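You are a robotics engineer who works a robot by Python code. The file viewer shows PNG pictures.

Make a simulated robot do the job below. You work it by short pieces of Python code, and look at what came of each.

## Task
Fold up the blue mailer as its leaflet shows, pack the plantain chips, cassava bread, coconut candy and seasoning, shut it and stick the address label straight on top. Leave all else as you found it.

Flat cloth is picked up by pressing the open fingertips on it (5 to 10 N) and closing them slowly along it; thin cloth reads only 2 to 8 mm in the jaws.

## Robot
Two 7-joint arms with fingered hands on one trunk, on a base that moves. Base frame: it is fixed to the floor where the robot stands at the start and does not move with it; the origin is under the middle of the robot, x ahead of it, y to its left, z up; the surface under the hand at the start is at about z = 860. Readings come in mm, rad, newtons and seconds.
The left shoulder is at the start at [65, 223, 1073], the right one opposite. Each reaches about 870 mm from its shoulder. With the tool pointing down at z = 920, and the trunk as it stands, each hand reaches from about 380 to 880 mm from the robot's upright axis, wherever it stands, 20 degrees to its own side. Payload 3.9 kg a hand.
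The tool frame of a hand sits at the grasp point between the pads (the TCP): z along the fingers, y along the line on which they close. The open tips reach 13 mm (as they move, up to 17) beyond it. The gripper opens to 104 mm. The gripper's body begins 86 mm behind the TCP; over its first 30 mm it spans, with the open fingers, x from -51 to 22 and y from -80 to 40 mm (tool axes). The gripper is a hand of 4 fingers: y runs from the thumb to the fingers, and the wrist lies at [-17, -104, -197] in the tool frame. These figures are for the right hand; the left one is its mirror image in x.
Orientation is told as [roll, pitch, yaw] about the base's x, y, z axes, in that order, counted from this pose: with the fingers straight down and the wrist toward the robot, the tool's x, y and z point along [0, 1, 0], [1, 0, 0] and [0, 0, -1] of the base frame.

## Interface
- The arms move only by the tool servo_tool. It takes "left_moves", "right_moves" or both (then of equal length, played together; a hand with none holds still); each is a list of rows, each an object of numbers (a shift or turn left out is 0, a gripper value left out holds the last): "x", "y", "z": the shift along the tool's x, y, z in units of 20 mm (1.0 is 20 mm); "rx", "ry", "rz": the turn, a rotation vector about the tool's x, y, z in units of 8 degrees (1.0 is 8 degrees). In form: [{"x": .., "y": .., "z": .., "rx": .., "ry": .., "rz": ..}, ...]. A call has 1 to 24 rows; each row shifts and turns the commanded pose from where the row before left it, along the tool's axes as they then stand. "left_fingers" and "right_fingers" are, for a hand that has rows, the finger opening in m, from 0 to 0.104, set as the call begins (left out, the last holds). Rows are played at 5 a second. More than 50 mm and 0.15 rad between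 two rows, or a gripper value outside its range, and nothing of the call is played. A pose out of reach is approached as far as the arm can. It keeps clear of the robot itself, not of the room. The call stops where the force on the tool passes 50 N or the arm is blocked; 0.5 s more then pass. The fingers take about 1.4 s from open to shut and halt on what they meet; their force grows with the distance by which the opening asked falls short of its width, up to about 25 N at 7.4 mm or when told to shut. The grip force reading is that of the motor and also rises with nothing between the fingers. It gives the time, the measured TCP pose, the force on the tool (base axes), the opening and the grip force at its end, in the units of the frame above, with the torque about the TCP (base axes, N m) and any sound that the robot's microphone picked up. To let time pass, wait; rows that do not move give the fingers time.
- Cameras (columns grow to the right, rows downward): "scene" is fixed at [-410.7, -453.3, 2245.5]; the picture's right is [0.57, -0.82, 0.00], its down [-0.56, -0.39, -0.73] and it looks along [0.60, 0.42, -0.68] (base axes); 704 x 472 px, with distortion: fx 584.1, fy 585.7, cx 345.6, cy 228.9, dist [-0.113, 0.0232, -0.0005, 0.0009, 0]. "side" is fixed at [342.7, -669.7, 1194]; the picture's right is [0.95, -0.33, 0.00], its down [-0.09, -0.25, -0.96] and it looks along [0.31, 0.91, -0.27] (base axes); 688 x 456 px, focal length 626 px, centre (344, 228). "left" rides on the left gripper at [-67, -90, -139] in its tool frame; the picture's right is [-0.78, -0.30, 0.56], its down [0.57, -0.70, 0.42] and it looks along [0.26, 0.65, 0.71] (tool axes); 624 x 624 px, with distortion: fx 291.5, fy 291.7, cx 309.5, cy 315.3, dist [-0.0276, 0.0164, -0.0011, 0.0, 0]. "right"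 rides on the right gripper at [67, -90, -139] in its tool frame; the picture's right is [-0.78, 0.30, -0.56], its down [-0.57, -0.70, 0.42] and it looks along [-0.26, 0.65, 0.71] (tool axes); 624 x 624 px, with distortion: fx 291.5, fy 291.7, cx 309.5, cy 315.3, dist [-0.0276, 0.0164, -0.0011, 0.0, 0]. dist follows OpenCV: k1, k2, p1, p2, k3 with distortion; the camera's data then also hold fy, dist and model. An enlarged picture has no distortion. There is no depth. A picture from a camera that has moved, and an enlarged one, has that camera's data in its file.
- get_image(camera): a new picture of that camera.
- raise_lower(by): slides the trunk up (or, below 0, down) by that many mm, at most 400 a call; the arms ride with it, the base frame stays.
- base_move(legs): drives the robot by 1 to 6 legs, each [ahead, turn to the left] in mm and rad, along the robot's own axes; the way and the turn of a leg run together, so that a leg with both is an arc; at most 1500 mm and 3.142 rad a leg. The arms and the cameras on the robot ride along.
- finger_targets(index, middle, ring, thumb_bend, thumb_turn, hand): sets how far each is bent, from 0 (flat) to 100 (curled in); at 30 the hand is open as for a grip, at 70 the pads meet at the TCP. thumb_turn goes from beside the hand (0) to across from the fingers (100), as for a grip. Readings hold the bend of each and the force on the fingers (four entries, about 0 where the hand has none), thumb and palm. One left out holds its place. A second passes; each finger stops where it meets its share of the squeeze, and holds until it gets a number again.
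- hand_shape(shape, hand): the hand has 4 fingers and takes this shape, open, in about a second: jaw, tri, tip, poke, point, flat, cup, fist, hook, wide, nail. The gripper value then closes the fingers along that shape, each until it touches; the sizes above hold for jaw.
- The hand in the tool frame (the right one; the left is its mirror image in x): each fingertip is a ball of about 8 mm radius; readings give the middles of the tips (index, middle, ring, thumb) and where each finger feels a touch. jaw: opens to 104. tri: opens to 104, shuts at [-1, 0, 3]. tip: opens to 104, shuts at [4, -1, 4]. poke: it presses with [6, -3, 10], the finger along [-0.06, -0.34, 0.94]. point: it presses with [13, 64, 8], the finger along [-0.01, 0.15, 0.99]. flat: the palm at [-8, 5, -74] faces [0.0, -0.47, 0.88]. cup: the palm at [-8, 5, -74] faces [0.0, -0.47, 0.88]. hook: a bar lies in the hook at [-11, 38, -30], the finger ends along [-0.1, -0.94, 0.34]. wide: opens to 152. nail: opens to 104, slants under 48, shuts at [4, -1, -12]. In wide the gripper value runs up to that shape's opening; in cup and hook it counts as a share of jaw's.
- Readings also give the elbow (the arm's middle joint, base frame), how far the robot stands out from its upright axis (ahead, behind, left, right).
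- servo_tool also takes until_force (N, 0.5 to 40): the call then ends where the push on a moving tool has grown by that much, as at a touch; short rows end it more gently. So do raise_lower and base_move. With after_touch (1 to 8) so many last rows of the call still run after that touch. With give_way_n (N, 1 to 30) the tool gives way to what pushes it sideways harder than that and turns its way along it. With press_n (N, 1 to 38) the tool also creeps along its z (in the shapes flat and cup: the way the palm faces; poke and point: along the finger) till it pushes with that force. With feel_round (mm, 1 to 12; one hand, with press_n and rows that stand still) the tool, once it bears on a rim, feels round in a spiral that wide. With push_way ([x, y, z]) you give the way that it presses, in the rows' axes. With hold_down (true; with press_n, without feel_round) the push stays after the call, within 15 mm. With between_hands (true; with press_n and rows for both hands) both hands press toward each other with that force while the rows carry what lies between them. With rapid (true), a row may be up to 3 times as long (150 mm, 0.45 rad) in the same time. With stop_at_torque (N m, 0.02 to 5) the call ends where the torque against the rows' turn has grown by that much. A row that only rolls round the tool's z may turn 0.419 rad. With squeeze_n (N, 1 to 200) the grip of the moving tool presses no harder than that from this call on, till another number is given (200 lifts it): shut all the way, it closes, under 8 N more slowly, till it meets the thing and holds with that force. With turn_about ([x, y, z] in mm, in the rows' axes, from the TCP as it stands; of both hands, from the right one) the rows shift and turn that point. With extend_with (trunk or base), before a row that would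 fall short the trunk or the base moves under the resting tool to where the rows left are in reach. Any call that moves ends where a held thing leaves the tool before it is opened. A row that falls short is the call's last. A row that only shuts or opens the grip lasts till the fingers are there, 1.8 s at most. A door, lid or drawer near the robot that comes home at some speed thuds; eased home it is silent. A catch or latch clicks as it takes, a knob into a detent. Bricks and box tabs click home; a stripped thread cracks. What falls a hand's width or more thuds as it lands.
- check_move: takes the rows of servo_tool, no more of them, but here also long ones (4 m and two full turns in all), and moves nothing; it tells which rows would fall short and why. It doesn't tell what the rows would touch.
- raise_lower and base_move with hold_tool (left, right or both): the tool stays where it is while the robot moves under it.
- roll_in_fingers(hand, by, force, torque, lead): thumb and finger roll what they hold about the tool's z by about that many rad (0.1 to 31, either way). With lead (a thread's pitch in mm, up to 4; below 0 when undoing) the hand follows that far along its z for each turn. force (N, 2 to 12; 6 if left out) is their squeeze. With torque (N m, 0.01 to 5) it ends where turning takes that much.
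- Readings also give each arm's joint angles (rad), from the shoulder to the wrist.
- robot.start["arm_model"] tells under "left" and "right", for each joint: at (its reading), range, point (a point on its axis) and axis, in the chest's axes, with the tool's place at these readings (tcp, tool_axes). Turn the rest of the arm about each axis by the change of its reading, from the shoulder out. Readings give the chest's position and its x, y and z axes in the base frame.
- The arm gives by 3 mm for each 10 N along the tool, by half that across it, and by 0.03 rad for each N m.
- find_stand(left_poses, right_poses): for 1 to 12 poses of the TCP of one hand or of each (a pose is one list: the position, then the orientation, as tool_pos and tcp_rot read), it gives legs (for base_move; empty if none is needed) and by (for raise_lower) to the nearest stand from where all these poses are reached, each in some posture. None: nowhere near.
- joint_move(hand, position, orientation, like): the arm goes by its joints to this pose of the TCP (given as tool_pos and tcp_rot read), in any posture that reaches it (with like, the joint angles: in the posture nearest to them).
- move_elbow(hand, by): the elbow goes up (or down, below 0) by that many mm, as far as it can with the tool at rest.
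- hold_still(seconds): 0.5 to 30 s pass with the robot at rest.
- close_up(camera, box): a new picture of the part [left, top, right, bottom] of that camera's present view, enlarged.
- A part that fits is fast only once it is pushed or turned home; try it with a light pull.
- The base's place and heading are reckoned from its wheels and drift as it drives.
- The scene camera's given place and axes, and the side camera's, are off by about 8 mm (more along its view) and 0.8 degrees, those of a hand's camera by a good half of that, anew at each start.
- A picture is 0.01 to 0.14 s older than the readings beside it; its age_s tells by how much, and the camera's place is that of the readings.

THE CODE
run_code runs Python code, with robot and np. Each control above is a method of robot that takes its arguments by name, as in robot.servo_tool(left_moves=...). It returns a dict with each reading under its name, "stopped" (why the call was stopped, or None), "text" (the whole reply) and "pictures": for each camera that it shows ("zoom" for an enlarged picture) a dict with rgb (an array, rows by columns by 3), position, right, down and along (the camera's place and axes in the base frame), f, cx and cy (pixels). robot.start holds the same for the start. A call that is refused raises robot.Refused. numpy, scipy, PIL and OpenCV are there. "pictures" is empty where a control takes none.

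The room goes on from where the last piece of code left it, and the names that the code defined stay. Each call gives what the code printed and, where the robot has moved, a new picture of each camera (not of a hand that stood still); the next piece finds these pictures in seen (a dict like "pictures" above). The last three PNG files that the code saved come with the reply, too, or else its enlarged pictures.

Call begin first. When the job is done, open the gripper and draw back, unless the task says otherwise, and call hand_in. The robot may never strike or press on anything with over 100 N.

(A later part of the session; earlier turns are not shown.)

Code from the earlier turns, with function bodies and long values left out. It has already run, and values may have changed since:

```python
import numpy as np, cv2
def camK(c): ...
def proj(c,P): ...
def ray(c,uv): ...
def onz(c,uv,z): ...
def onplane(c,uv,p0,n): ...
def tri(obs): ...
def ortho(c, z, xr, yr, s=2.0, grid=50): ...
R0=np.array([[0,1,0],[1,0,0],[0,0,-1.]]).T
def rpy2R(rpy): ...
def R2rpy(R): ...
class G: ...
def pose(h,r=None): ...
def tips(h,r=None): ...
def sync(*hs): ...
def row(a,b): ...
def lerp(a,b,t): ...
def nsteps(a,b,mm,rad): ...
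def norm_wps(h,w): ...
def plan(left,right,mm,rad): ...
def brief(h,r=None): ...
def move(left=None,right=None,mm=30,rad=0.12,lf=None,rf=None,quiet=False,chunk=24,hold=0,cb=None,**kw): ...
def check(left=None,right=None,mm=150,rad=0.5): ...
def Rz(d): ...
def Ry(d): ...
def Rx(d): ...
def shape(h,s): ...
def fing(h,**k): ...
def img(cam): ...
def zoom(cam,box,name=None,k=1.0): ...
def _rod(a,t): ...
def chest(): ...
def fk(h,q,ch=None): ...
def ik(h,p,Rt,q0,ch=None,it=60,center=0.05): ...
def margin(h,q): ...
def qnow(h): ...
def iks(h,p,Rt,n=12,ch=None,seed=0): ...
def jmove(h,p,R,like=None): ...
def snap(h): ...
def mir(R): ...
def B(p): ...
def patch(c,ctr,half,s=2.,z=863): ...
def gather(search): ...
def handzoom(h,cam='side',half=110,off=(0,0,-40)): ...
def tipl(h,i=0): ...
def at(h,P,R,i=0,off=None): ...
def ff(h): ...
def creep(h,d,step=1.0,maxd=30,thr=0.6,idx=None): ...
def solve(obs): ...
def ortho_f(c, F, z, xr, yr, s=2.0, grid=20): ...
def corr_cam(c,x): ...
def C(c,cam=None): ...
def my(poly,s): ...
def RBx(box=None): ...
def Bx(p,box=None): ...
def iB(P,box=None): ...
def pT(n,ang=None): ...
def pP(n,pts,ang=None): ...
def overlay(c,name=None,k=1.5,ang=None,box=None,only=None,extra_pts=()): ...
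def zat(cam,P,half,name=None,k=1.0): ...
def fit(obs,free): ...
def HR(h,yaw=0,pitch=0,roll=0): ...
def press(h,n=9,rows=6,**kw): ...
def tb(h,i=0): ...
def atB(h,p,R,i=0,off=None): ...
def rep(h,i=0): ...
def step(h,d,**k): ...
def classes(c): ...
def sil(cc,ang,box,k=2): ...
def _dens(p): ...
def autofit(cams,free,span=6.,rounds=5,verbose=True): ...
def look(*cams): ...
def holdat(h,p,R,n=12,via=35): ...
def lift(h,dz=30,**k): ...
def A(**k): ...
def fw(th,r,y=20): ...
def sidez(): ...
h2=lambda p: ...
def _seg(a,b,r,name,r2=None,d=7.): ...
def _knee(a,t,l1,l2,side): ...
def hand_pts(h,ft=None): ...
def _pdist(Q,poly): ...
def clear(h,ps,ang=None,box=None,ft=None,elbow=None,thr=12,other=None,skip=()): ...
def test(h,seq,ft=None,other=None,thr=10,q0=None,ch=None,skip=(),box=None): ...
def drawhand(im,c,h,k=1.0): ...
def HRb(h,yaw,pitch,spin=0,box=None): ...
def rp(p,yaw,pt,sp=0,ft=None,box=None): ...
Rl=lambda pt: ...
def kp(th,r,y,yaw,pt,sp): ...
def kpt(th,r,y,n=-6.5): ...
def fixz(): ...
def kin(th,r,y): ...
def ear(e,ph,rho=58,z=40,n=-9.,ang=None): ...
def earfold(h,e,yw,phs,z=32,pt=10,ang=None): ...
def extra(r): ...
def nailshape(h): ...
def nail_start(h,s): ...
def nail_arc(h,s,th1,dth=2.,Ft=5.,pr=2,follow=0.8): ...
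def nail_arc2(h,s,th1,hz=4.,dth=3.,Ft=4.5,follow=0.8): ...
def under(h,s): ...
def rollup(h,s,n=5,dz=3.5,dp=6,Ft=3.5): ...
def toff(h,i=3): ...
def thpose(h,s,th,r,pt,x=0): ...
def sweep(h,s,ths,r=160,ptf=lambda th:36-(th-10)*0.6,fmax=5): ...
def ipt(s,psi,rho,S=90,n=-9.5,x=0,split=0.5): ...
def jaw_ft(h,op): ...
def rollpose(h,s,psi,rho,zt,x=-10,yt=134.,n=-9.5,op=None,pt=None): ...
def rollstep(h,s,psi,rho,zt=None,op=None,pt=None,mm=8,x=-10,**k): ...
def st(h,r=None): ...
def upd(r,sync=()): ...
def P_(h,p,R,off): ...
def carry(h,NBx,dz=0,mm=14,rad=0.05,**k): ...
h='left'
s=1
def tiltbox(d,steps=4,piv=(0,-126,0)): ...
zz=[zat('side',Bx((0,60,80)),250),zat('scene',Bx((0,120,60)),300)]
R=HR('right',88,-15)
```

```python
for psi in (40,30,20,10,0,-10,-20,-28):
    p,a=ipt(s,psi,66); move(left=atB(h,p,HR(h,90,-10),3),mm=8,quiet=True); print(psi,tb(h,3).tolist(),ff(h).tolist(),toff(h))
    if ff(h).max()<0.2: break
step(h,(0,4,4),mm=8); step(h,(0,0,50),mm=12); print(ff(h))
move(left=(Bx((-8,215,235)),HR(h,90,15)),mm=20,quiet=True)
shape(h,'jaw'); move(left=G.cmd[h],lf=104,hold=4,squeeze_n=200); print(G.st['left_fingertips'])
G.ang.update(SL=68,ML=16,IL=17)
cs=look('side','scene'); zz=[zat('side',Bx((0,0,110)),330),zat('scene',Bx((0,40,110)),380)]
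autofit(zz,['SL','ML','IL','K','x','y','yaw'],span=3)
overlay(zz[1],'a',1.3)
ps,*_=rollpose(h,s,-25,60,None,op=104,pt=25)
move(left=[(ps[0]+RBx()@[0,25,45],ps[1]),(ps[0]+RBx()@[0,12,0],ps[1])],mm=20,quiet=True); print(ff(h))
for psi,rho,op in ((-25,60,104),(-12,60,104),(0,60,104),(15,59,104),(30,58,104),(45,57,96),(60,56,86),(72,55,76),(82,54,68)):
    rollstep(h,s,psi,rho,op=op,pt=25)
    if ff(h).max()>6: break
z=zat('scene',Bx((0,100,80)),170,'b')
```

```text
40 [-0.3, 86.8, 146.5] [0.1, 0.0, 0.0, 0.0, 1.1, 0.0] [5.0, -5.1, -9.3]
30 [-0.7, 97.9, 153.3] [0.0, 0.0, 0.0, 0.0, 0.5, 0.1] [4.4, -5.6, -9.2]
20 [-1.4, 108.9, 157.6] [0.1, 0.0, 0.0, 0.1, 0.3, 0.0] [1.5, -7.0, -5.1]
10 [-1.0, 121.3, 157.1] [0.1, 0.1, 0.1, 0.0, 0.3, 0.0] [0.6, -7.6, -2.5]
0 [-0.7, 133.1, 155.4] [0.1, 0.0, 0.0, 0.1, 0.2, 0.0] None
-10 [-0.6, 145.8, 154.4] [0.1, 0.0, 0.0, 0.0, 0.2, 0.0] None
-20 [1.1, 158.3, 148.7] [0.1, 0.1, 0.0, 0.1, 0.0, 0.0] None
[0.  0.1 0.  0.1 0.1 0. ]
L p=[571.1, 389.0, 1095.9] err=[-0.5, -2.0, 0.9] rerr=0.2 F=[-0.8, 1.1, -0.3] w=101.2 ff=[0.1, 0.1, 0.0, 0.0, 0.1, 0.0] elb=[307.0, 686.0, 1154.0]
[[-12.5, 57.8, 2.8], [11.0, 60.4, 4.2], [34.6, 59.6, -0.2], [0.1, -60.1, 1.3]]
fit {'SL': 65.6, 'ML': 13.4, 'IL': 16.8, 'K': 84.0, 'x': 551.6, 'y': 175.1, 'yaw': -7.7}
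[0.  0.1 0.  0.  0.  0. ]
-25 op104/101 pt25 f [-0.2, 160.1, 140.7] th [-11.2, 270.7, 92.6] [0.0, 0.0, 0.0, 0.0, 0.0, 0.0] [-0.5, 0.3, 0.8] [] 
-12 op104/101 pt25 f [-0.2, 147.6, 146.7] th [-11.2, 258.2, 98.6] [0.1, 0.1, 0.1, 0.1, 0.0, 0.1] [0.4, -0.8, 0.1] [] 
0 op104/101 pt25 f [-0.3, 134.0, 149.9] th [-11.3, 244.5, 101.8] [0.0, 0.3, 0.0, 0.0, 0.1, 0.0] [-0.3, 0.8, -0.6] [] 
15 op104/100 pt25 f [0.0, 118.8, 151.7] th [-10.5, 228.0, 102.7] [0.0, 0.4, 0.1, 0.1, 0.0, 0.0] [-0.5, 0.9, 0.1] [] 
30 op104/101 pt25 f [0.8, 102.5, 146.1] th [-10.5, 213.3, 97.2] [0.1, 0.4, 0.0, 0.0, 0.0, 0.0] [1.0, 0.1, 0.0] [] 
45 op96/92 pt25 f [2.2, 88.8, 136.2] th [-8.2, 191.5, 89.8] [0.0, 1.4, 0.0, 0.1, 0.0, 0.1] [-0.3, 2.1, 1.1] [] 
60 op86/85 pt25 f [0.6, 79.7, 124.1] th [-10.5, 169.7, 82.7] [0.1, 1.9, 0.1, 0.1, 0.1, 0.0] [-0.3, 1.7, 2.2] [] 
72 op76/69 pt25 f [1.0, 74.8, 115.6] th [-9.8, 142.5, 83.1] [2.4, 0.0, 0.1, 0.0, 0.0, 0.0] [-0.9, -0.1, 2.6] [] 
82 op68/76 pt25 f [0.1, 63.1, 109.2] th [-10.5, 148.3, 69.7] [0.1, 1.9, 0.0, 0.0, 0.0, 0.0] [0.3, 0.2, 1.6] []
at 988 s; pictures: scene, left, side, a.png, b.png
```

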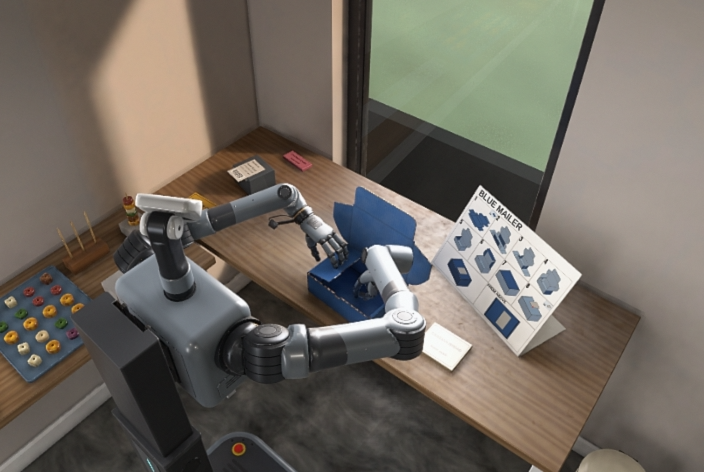

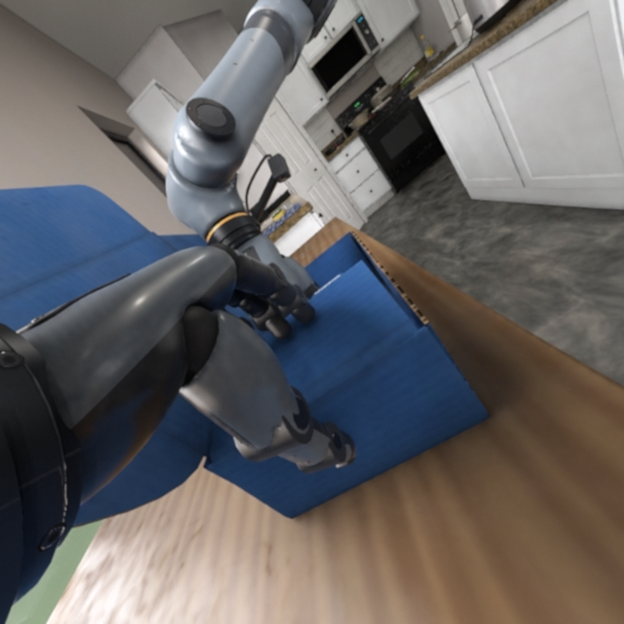

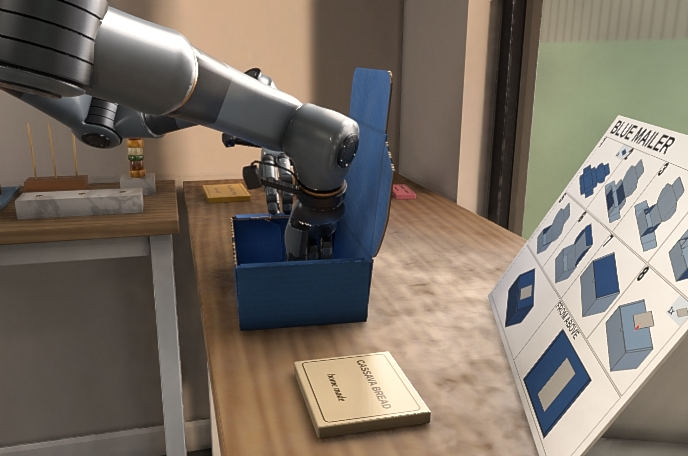

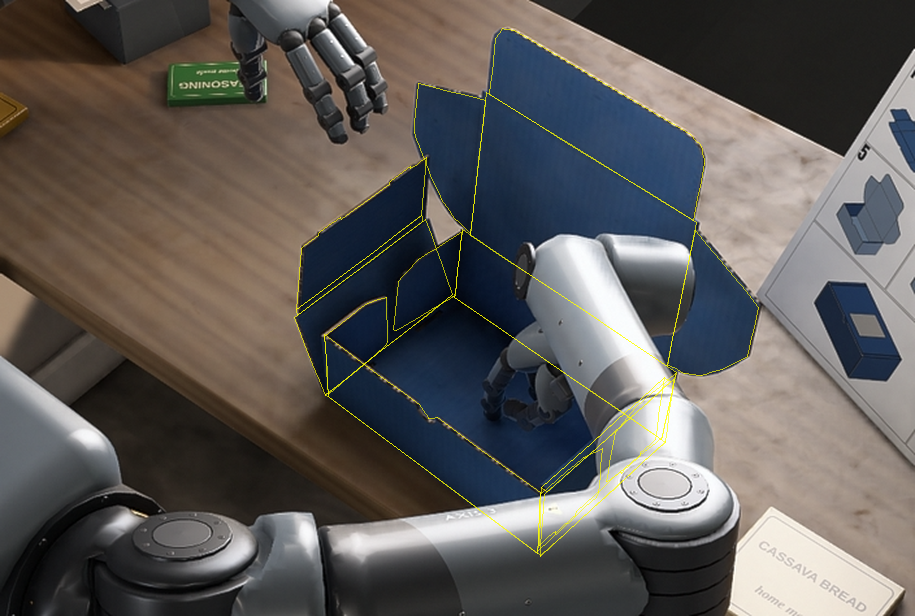

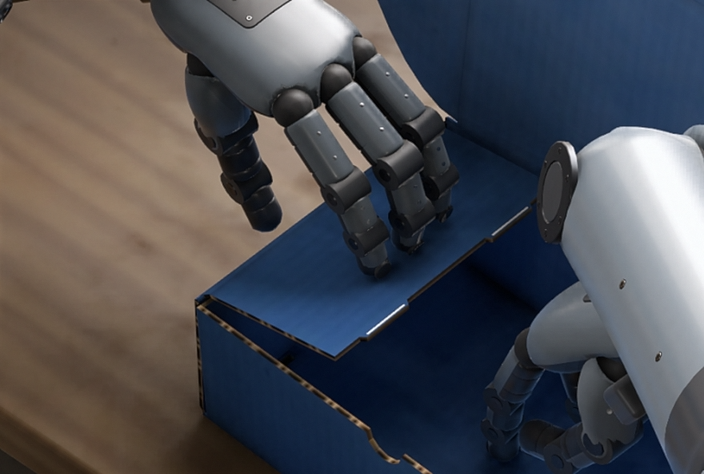

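```python
for psi,rho,zt in ((90,54,66),(98,54,63),(106,54,60),(114,54,56),(122,54,52),(130,54,48),(138,54,45),(146,55,41),(153,55,38),(160,55,35),(166,54,34),(172,53,33)):
    rollstep(h,s,psi,rho,zt,yt=135.)
    if ff(h).max()>(9 if psi<140 else 18): break
rep('right')
cs=look('scene','right'); z=zat('scene',Bx((0,100,50)),150,'a'); z=zat('right',Bx((0,110,30)),110,'b')
```

```text
90 op60/61 pt26 f [1.7, 60.8, 99.8] th [-10.2, 132.8, 66.6] [1.8, 0.3, 0.0, 0.0, 0.4, 0.0] [0.1, 0.4, 3.0] [] 
98 op59/59 pt22 f [1.3, 64.0, 91.2] th [-8.7, 134.7, 65.0] [0.0, 1.9, 0.0, 0.0, 0.1, 0.0] [0.4, 0.3, 3.3] [] 
106 op57/58 pt18 f [1.7, 64.8, 82.0] th [-8.9, 136.6, 60.2] [0.1, 1.4, 0.1, 0.0, 0.1, 0.0] [-0.2, -1.0, 0.7] [] 
114 op55/54 pt15 f [0.6, 65.1, 76.8] th [-10.8, 134.0, 59.6] [0.5, 1.4, 0.0, 0.2, 0.1, 0.0] [0.5, -0.6, 1.6] [] 
122 op52/52 pt13 f [0.3, 66.8, 67.6] th [-10.8, 134.2, 52.4] [1.0, 0.9, 0.1, 0.0, 0.0, 0.0] [-0.5, -0.5, 1.6] [] 
130 op49/46 pt11 f [1.3, 70.9, 61.6] th [-9.8, 132.9, 50.5] [1.3, 0.6, 0.1, 0.0, 0.6, 0.0] [-1.2, -1.4, 1.6] [] 
138 op44/42 pt8 f [-0.0, 74.9, 54.1] th [-10.9, 130.7, 45.9] [1.5, 0.4, 0.7, 0.1, 3.3, 0.0] [1.0, 0.5, 1.7] [] 
146 op40/37 pt6 f [1.5, 81.6, 47.8] th [-9.8, 131.6, 44.2] [2.2, 0.3, 0.1, 0.1, 4.3, 0.1] [-1.1, 1.7, 3.8] [] 
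153 op34/33 pt4 f [0.6, 85.1, 42.3] th [-10.1, 131.2, 41.5] [2.3, 0.5, 0.0, 0.0, 3.6, 0.0] [-0.5, 1.1, 3.4] [] 
160 op29/30 pt3 f [2.2, 92.6, 39.7] th [-8.7, 129.7, 39.2] [3.3, 0.5, 0.1, 0.1, 7.4, 0.0] [0.3, 3.9, 2.5] [] 
166 op23/25 pt2 f [1.4, 94.7, 39.8] th [-9.5, 128.8, 38.3] [7.6, 3.5, 0.2, 0.1, 12.8, 0.0] [-1.4, 2.0, 8.2] [] 
172 op18/23 pt1 f [1.3, 95.8, 39.1] th [-10.1, 130.7, 38.9] [13.2, 5.8, 1.9, 0.0, 18.7, 0.0] [-1.1, -1.4, 7.0] [] 
r tip [-1.8, -3.8, 10.6] ff [16.6, 0.0, 0.1, 0.1, 0.0, 0.0] F [-0.4, -2.3, 16.3] [[15.2, 69.0, 5.0], None, None, None]
at 997 s; pictures: scene, left, side, a.png, b.png
```

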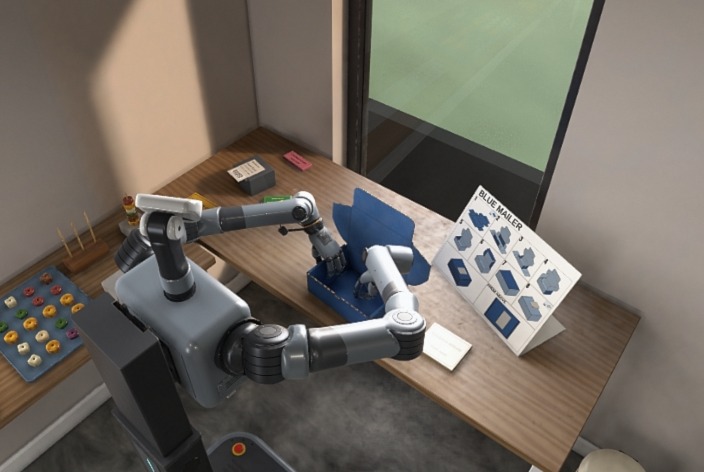

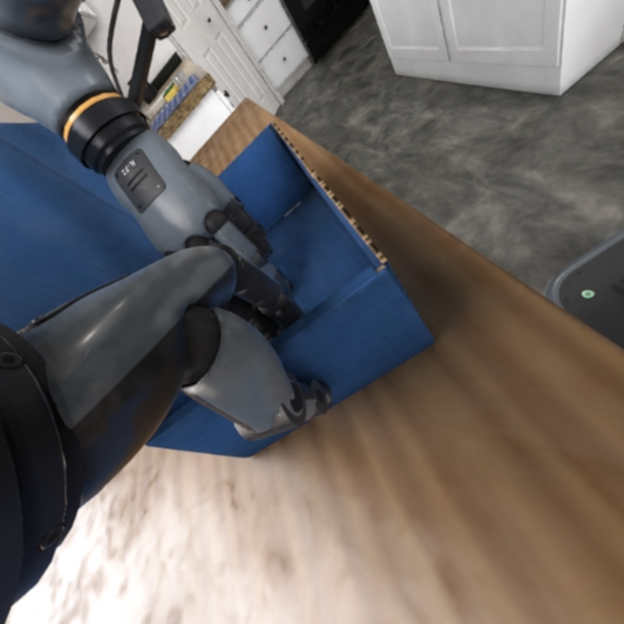

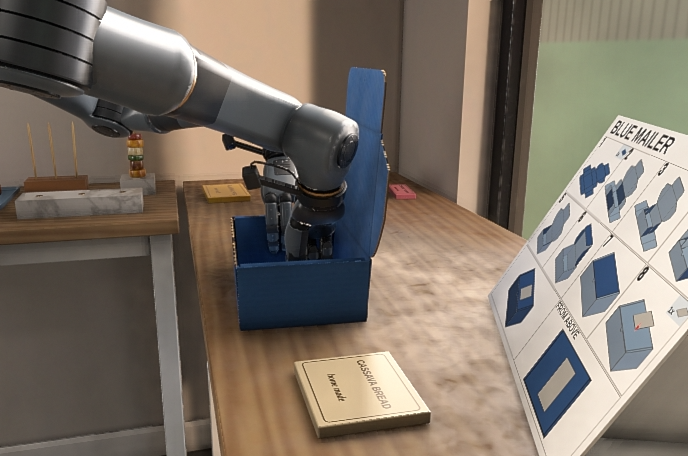

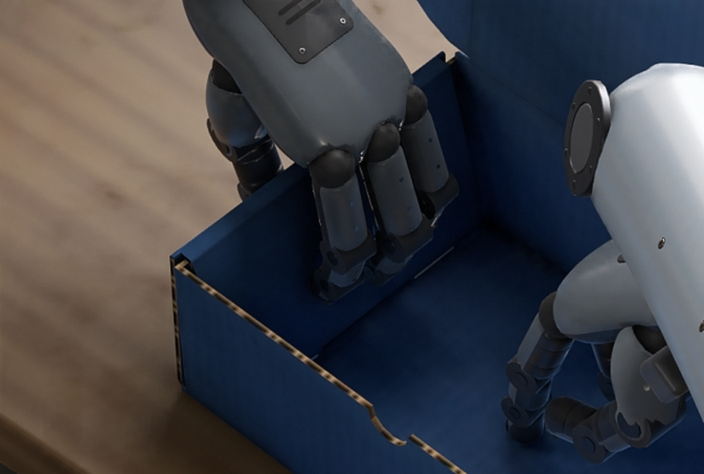

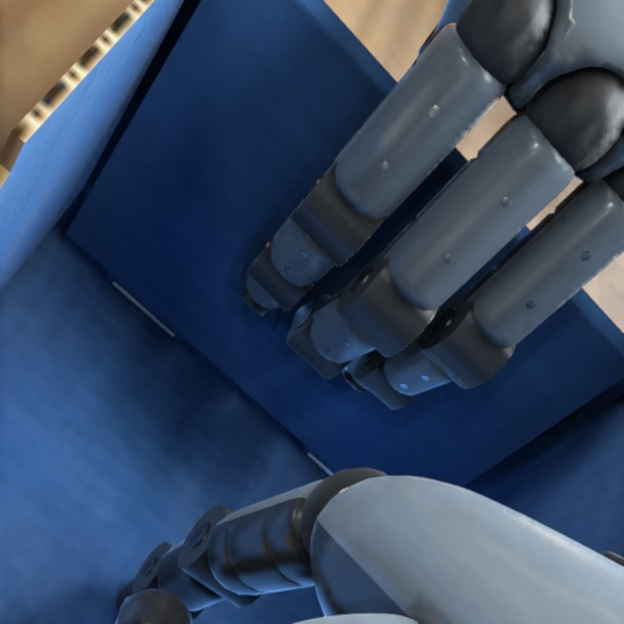

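```python
for d in (1.5,1.5,1.5,1.5):
    step(h,(0,0,d),hold=2); st(h)
    if (np.array(G.st[h+'_wrist_force']))[2]<1.5: break
move(left=G.cmd[h],lf=10,hold=4,quiet=True); st(h)
move(left=G.cmd[h],lf=2,hold=5,quiet=True); st(h)
F=np.array(G.st[h+'_wrist_force'])@RBx(); step(h,(0,np.clip(F[1]/2.5,-3,3),0),hold=2); st(h)
upd(robot.hold_still(seconds=2)); st(h)
cs=look('right'); z=zat('right',Bx((0,115,10)),85,'b')
```

```text
w 22.8 f [0.6, 95.5, 39.5] th [-10.0, 130.9, 39.2] [8.9, 4.2, 1.9, 0.0, 12.2, 0.0] [-0.6, -1.8, 4.9] [] 
w 22.8 f [0.5, 95.7, 39.6] th [-10.0, 131.1, 39.4] [9.1, 4.4, 2.2, 0.0, 12.0, 0.1] [0.9, -3.4, 3.1] [] 
w 22.7 f [-0.5, 96.2, 39.1] th [-11.0, 131.7, 38.9] [8.9, 4.3, 2.2, 0.0, 11.5, 0.0] [2.0, -4.1, 0.9] [] 
w 19.6 f [-1.0, 99.3, 40.5] th [-10.5, 131.4, 39.1] [11.8, 6.4, 1.7, 0.0, 18.0, 0.0] [2.2, -2.0, 2.0] [] 
w 18.6 f [-1.2, 100.5, 40.2] th [-11.5, 131.4, 39.6] [10.6, 5.7, 2.2, 0.0, 17.8, 0.0] [1.5, -0.6, 2.6] [] 
w 18.1 f [-0.8, 103.1, 39.4] th [-11.8, 132.6, 38.9] [9.8, 5.4, 2.5, 0.1, 17.5, 0.0] [0.7, -0.1, 0.5] [] 
w 16.0 f [-1.1, 103.1, 38.8] th [-10.6, 131.5, 38.9] [9.8, 5.5, 1.1, 0.0, 18.3, 0.0] [1.2, 2.0, 1.6] []
at 1007 s; pictures: scene, left, side, b.png
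```

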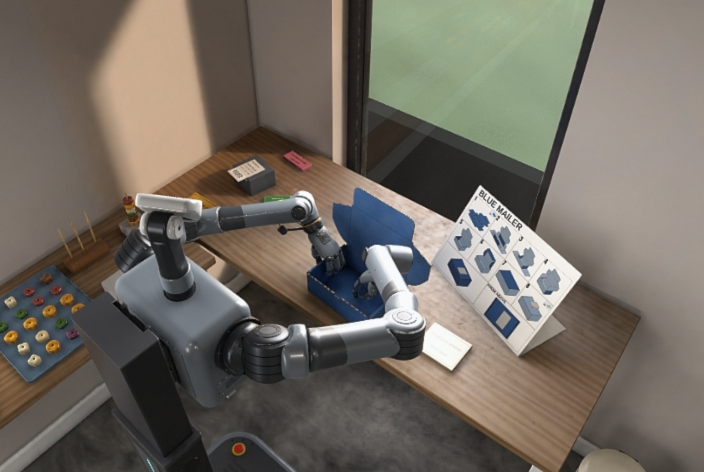

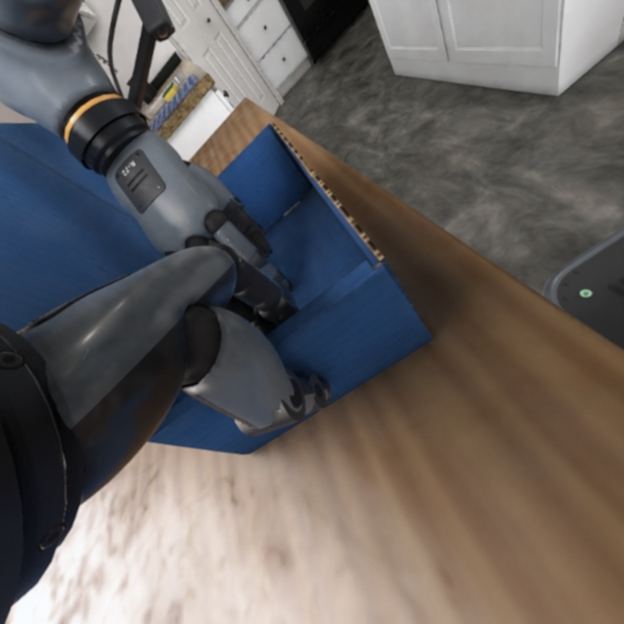

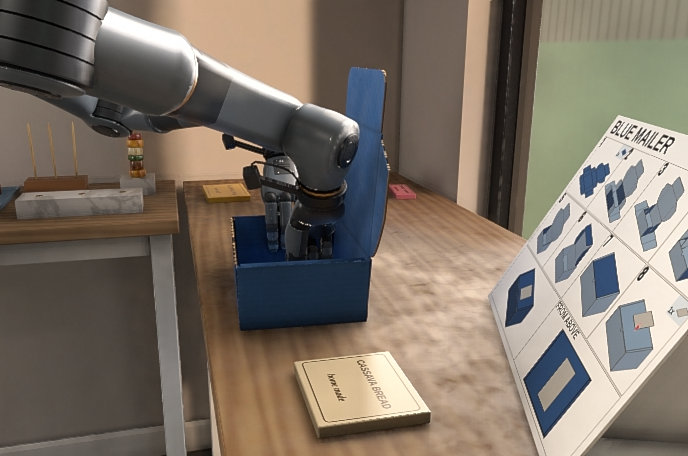

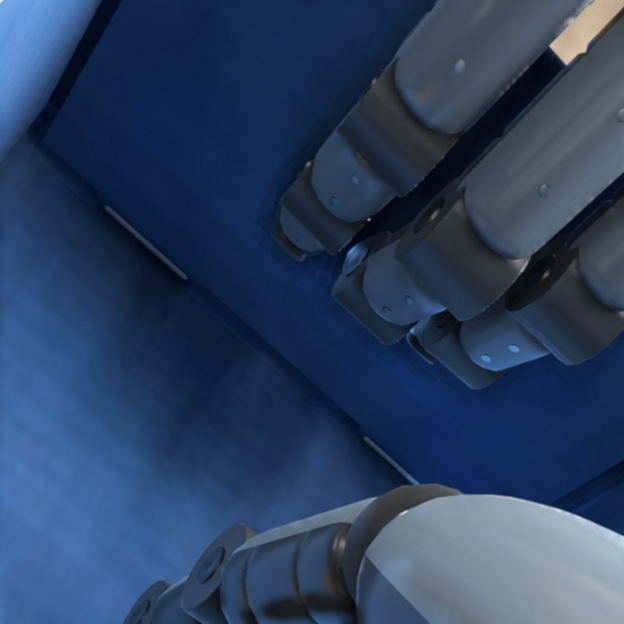

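```python
move(left=G.cmd[h],lf=0,hold=6,quiet=True); st(h)
for i in range(4):
    F=np.array(G.st[h+'_wrist_force'])@RBx()
    step(h,(0,np.clip(F[1]/3,-2,2),np.clip((F[2]+1)/2.5,-1,2)),hold=2); upd(robot.hold_still(seconds=1.5)); st(h)
    if G.st[h+'_gripper_width']<11: break
cs=look('right'); z=zat('right',Bx((0,115,10)),85,'b')
```

```text
w 15.4 f [-0.1, 105.0, 41.3] th [-10.7, 131.3, 39.4] [8.7, 5.1, 1.2, 0.0, 17.6, 0.0] [0.6, 2.8, 1.6] [] 
w 8.8 f [0.1, 110.2, 40.4] th [-9.3, 130.3, 40.3] [8.7, 5.9, 1.6, 0.0, 20.9, 0.0] [-0.4, 5.3, -0.2] []
at 1012 s; pictures: scene, left, side, b.png
```

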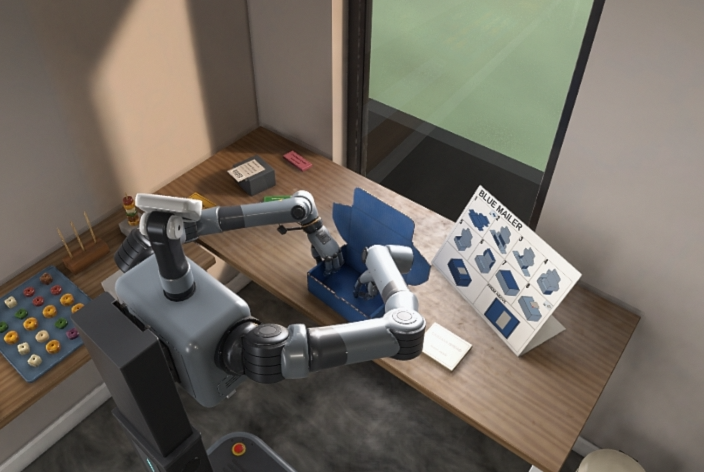

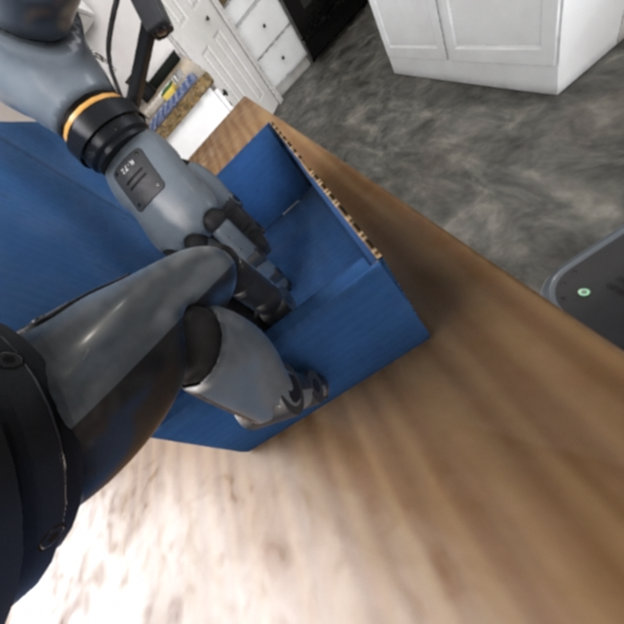

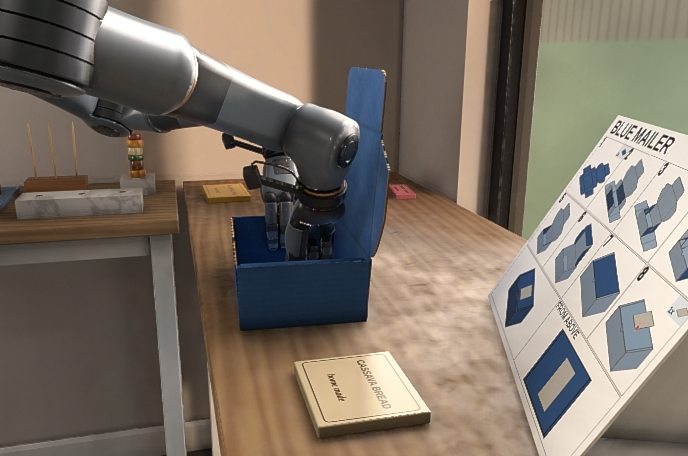

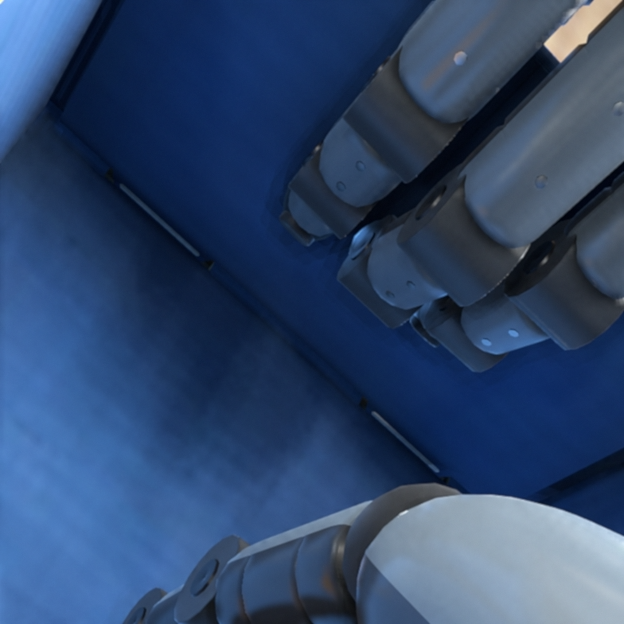

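```python
step(h,(0,2,0),hold=2); st(h)
upd(robot.hold_still(seconds=10)); st(h)
for op in (16,26,40):
    move(left=G.cmd[h],lf=op,hold=3,quiet=True); st(h)
lift('left',95,mm=15); print(ff('left'))
G.ang.update(SL=90,ML=90,IL=90,eFL=90,eKL=90,K=87)
cs=look('right','scene','left'); z=zat('right',Bx((-42,118,5)),32,'b'); z=zat('right',Bx((-70,120,78)),28,'a'); z=zat('right',Bx((-70,-120,78)),22,'c')
```

```text
w 8.9 f [0.1, 110.6, 40.4] th [-9.4, 130.7, 40.2] [9.5, 6.4, 1.9, 0.0, 20.1, 0.0] [1.3, 3.2, 0.8] [] 
w 8.5 f [0.2, 110.3, 40.5] th [-10.2, 131.6, 40.2] [8.6, 6.1, 2.8, 0.0, 19.6, 0.0] [0.5, 2.2, 0.2] [] 
  **  1024.9 {'heard': 'click, click'} ['heard: click, click']
w 15.5 f [-1.1, 106.3, 39.7] th [-11.8, 132.5, 40.0] [0.0, 0.4, 0.2, 0.0, 0.2, 0.0] [0.7, 0.1, 0.3] ['heard: click, click'] 
w 25.7 f [-0.8, 97.7, 39.2] th [-11.3, 141.0, 38.6] [0.0, 0.0, 0.0, 0.0, 0.1, 0.0] [-0.5, 0.4, -0.1] [] 
w 38.7 f [-1.1, 90.4, 39.1] th [-11.6, 147.1, 38.6] [0.0, 0.0, 0.0, 0.0, 0.1, 0.0] [-0.3, -0.8, -0.3] [] 
[0.  0.1 0.1 0.  0.1 0. ]
at 1030 s; pictures: scene, left, side, b.png, a.png, c.png
```

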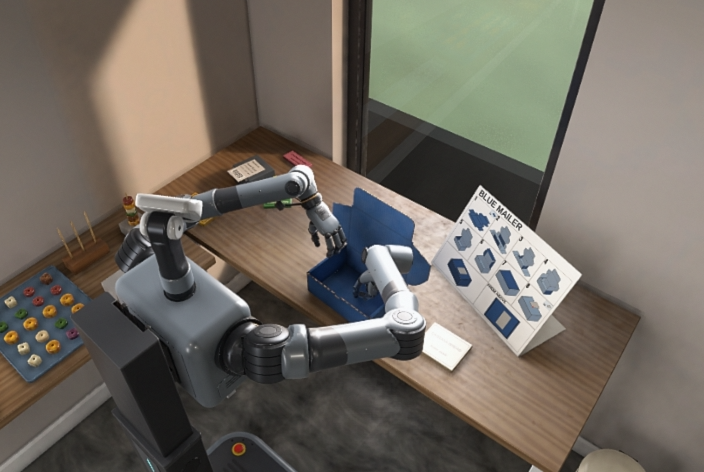

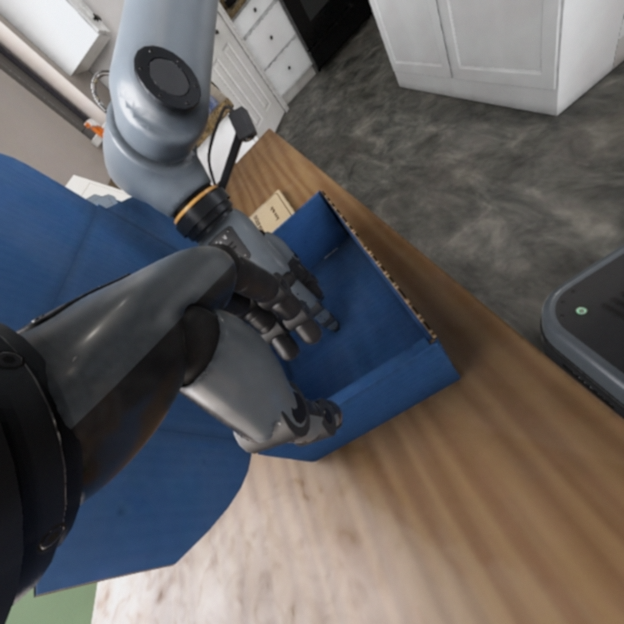

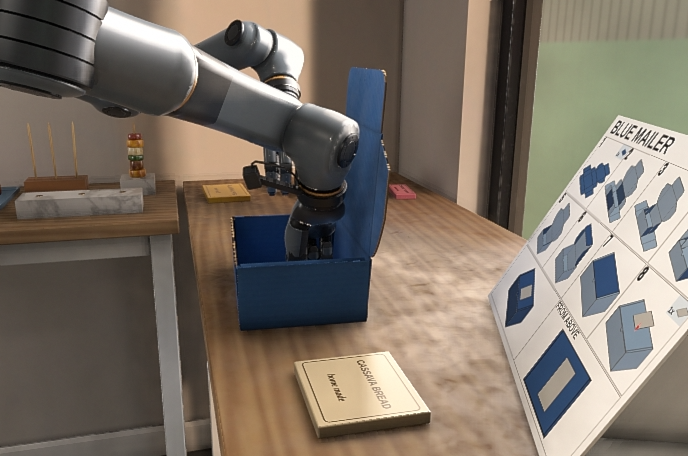

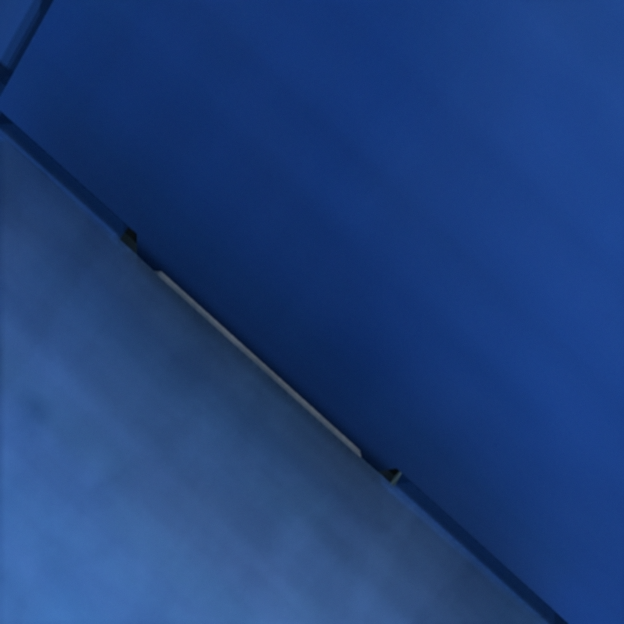

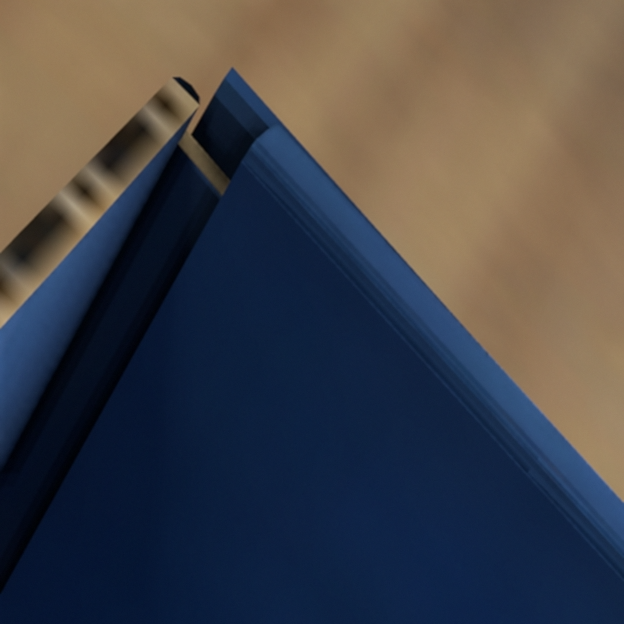

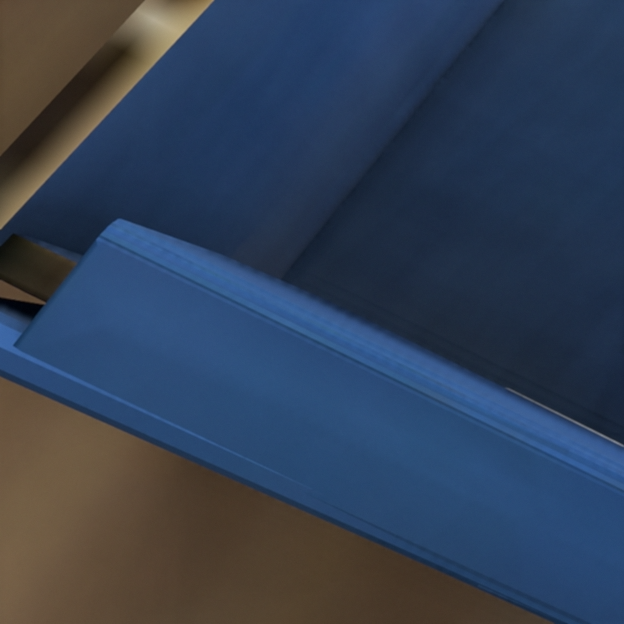

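```python
lift('right',12,mm=6); step('right',(0,0,105),mm=20)
cs=look('left'); z=zat('left',Bx((-42,-118,5)),32,'a')
R=HR('right',88,-10)
move(right=[atB('right',(0,-122,125),R),atB('right',(0,-122,101),R)],mm=15,quiet=True); rep('right')
creep('right',[0,0,-1],1.0,16,1.5,idx=0); rep('right'); print(toff('right',0))
```

```text
r tip [1.8, -119.6, 99.3] ff [0.0, 0.1, 0.0, 0.0, 0.0, 0.0] F [-0.0, -0.4, 0.0] None
r tip [-0.3, -122.1, 92.9] ff [2.1, 0.1, 0.0, 0.0, 0.0, 0.1] F [0.9, 0.2, 2.2] [[13.2, 63.4, 6.0], None, None, None]
[-0.8, -0.2, -6.0]
at 1040 s; pictures: scene, right, side, a.png
```

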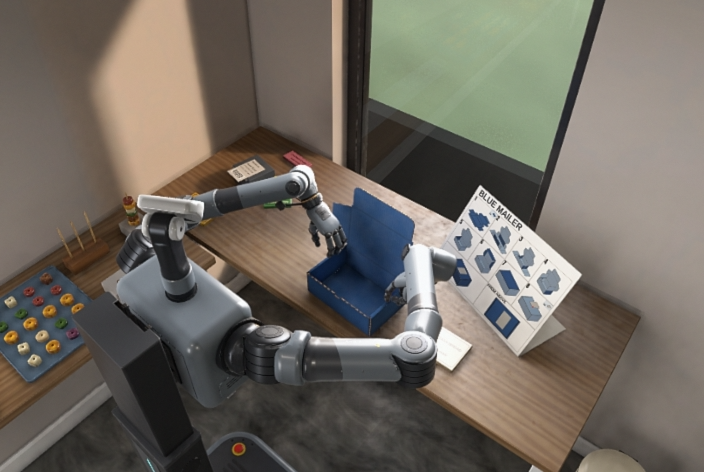

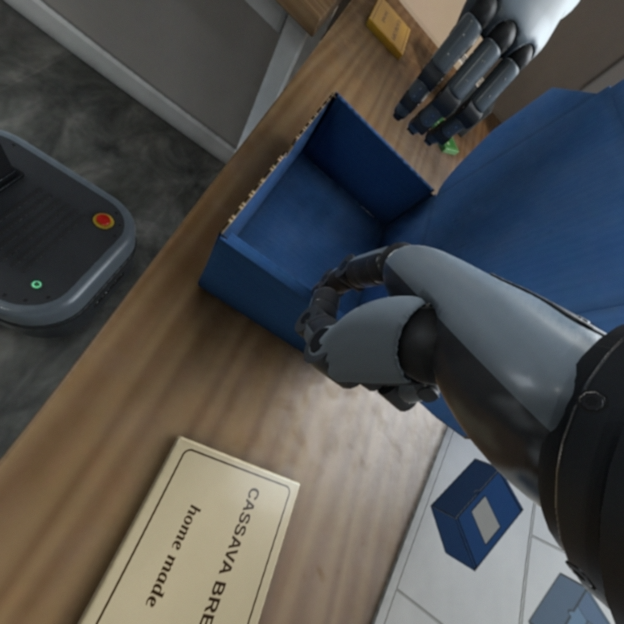

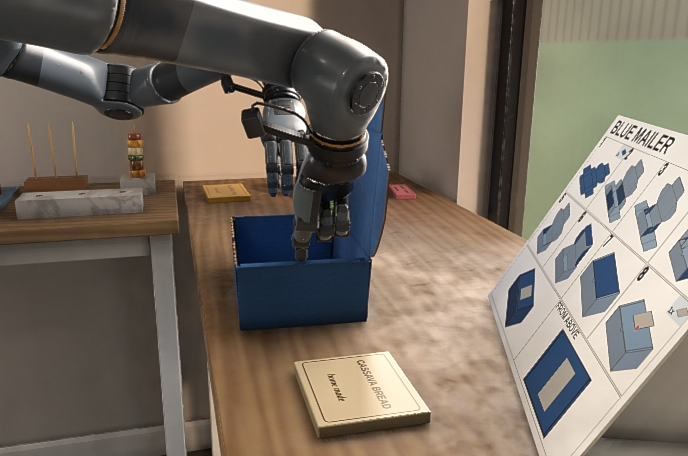

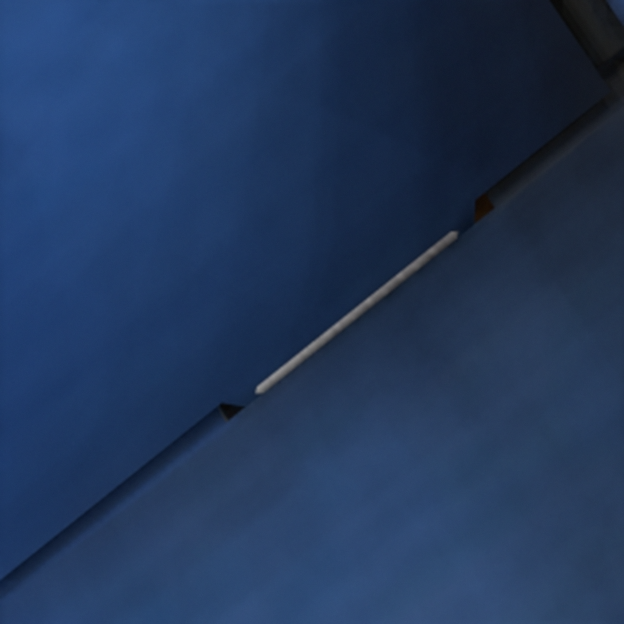

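```python
n0=len(G.log)
for i in range(9):
    step('right',(0,0,-1.6),hold=1); print(tb('right').tolist(),ff('right')[0],toff('right',0),np.round(np.array(G.st['right_wrist_force'])@RBx(),1))
    if ff('right')[0]>17: break
upd(robot.hold_still(seconds=4)); rep('right')
cs=look('left'); z=zat('left',Bx((-42,-118,5)),32,'a'); z=zat('left',Bx((0,-120,85)),40,'b')
```

```text
[-1.4, -121.3, 92.1] 3.0 [-1.0, -0.5, -5.6] [-0.6 -0.7  4. ]
[-2.9, -120.8, 91.5] 4.4 [0.2, -1.5, -5.1] [ 0.2 -1.   4.3]
  **  1041.4 {'heard': 'click, click'} ['heard: click, click']
[-2.6, -121.7, 90.6] 5.5 [0.6, -0.5, -4.5] [-0.3  0.7  6.2]
[-2.6, -119.9, 90.5] 7.0 [0.9, -1.0, -4.1] [-0.2 -0.4  8.2]
[-1.9, -121.1, 85.1] 0.4 [0.7, -7.7, 1.0] [-0.1  0.4  0. ]
[-1.9, -122.2, 82.1] 0.1 None [-0.9 -0.2  0.4]
[-2.3, -121.3, 82.3] 0.0 None [-0.6  0.3 -0.2]
[-2.2, -120.7, 80.1] 0.0 None [-0.3 -0.2  0. ]
[-2.7, -122.3, 77.6] 0.0 None [0.  0.5 0.6]
r tip [-2.8, -122.3, 77.7] ff [0.0, 0.1, 0.0, 0.1, 0.1, 0.1] F [-0.5, 0.3, -1.0] None
at 1049 s; pictures: scene, right, side, a.png, b.png
```

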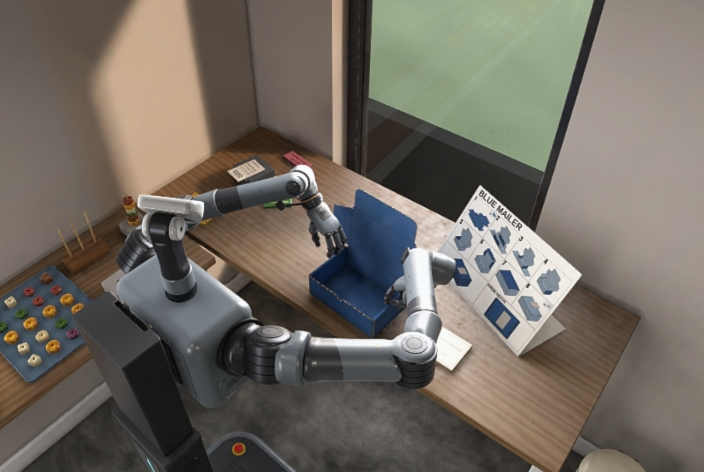

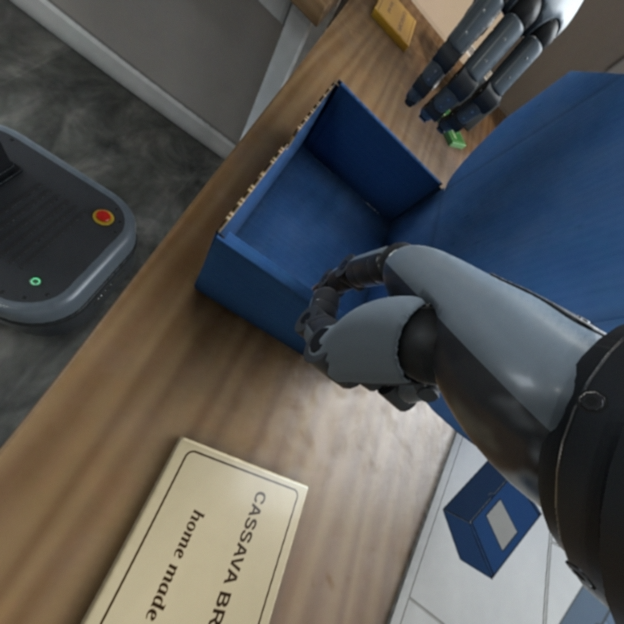

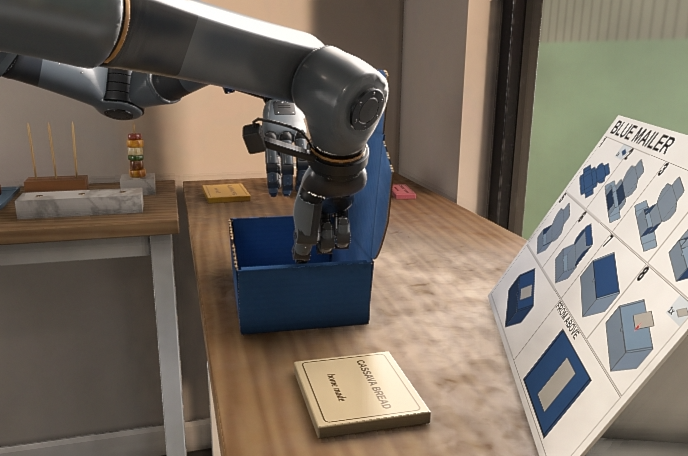

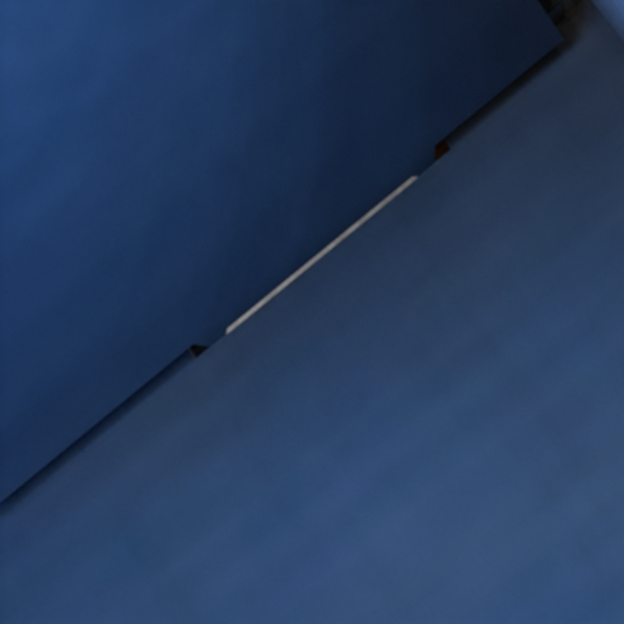

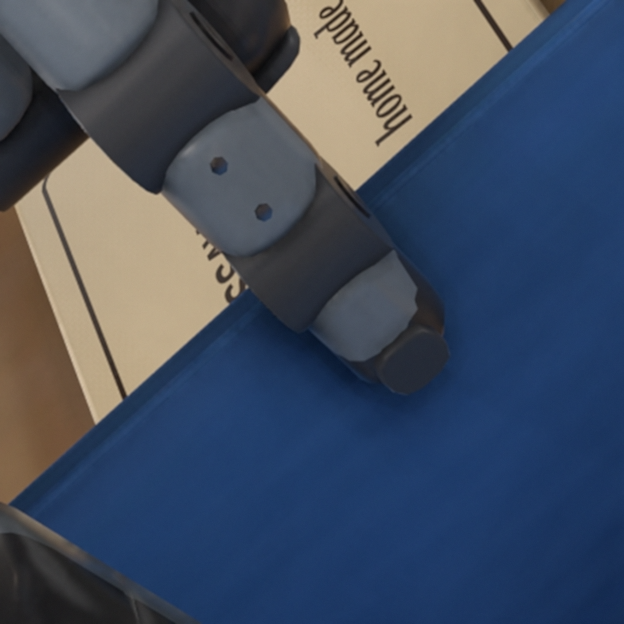

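```python
sync('right'); step('right',(0,4,0)); step('right',(0,0,75),mm=15)
h='right'
Rc=Rz(85)@R0
move(right=(np.array([535,-120,1010.]),Rc),mm=25)
shape(h,'wide'); WT={}
for op in (152,140,126,112,98):
    move(right=G.cmd[h],rf=op,hold=4,quiet=True); WT[op]=np.array(G.st['right_fingertips']); print(op,G.st['right_gripper_width'],WT[op].tolist())
move(right=G.cmd[h],rf=150,hold=4,quiet=True)
cs=look('side','scene','right','left')
zz=[zat('side',Bx((0,0,110)),330),zat('scene',Bx((0,0,110)),380)]
G.ang.update(K=88)
autofit(zz,['K','lid','x','y','yaw'],span=3)
overlay(zz[1],'a',1.2)
ortho(C('right'),873,(450,650),(-230,-30),3,20).save('b.png')
zs=zat('side',(541,-128,873),110); ortho(C(zs),873,(450,650),(-230,-30),3,20).save('c.png')
```

```text
R p=[536.9, -120.0, 1011.6] err=[1.9, 0.0, 1.6] rerr=0.4 F=[-0.5, 0.0, -0.1] w=0.1 ff=[0.0, 0.1, 0.0, 0.0, 0.0, 0.1] elb=[195.0, -196.0, 1250.0]
152 151.0 [[15.5, 82.2, -14.3], [-11.2, 83.5, -13.3], [-37.3, 82.4, -16.8], [-0.2, -83.9, -13.7]]
140 139.9 [[13.9, 76.6, -9.3], [-10.9, 77.7, -7.9], [-36.6, 78.3, -11.2], [0.0, -78.5, -9.5]]
126 126.3 [[13.3, 70.4, -3.8], [-10.7, 70.5, -1.6], [-35.5, 71.0, -6.1], [0.6, -71.2, -4.1]]
112 112.4 [[12.4, 62.6, 1.2], [-11.2, 63.5, 1.5], [-35.0, 63.1, -1.9], [-0.3, -63.4, -0.4]]
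98 96.7 [[11.7, 55.1, 3.5], [-11.3, 56.9, 3.9], [-35.3, 57.0, -0.2], [-0.2, -58.2, 2.3]]
fit {'K': 83.5, 'lid': 3.1, 'x': 549.3, 'y': 166.8, 'yaw': -7.0}
at 1065 s; pictures: scene, right, side, a.png, b.png, c.png
```

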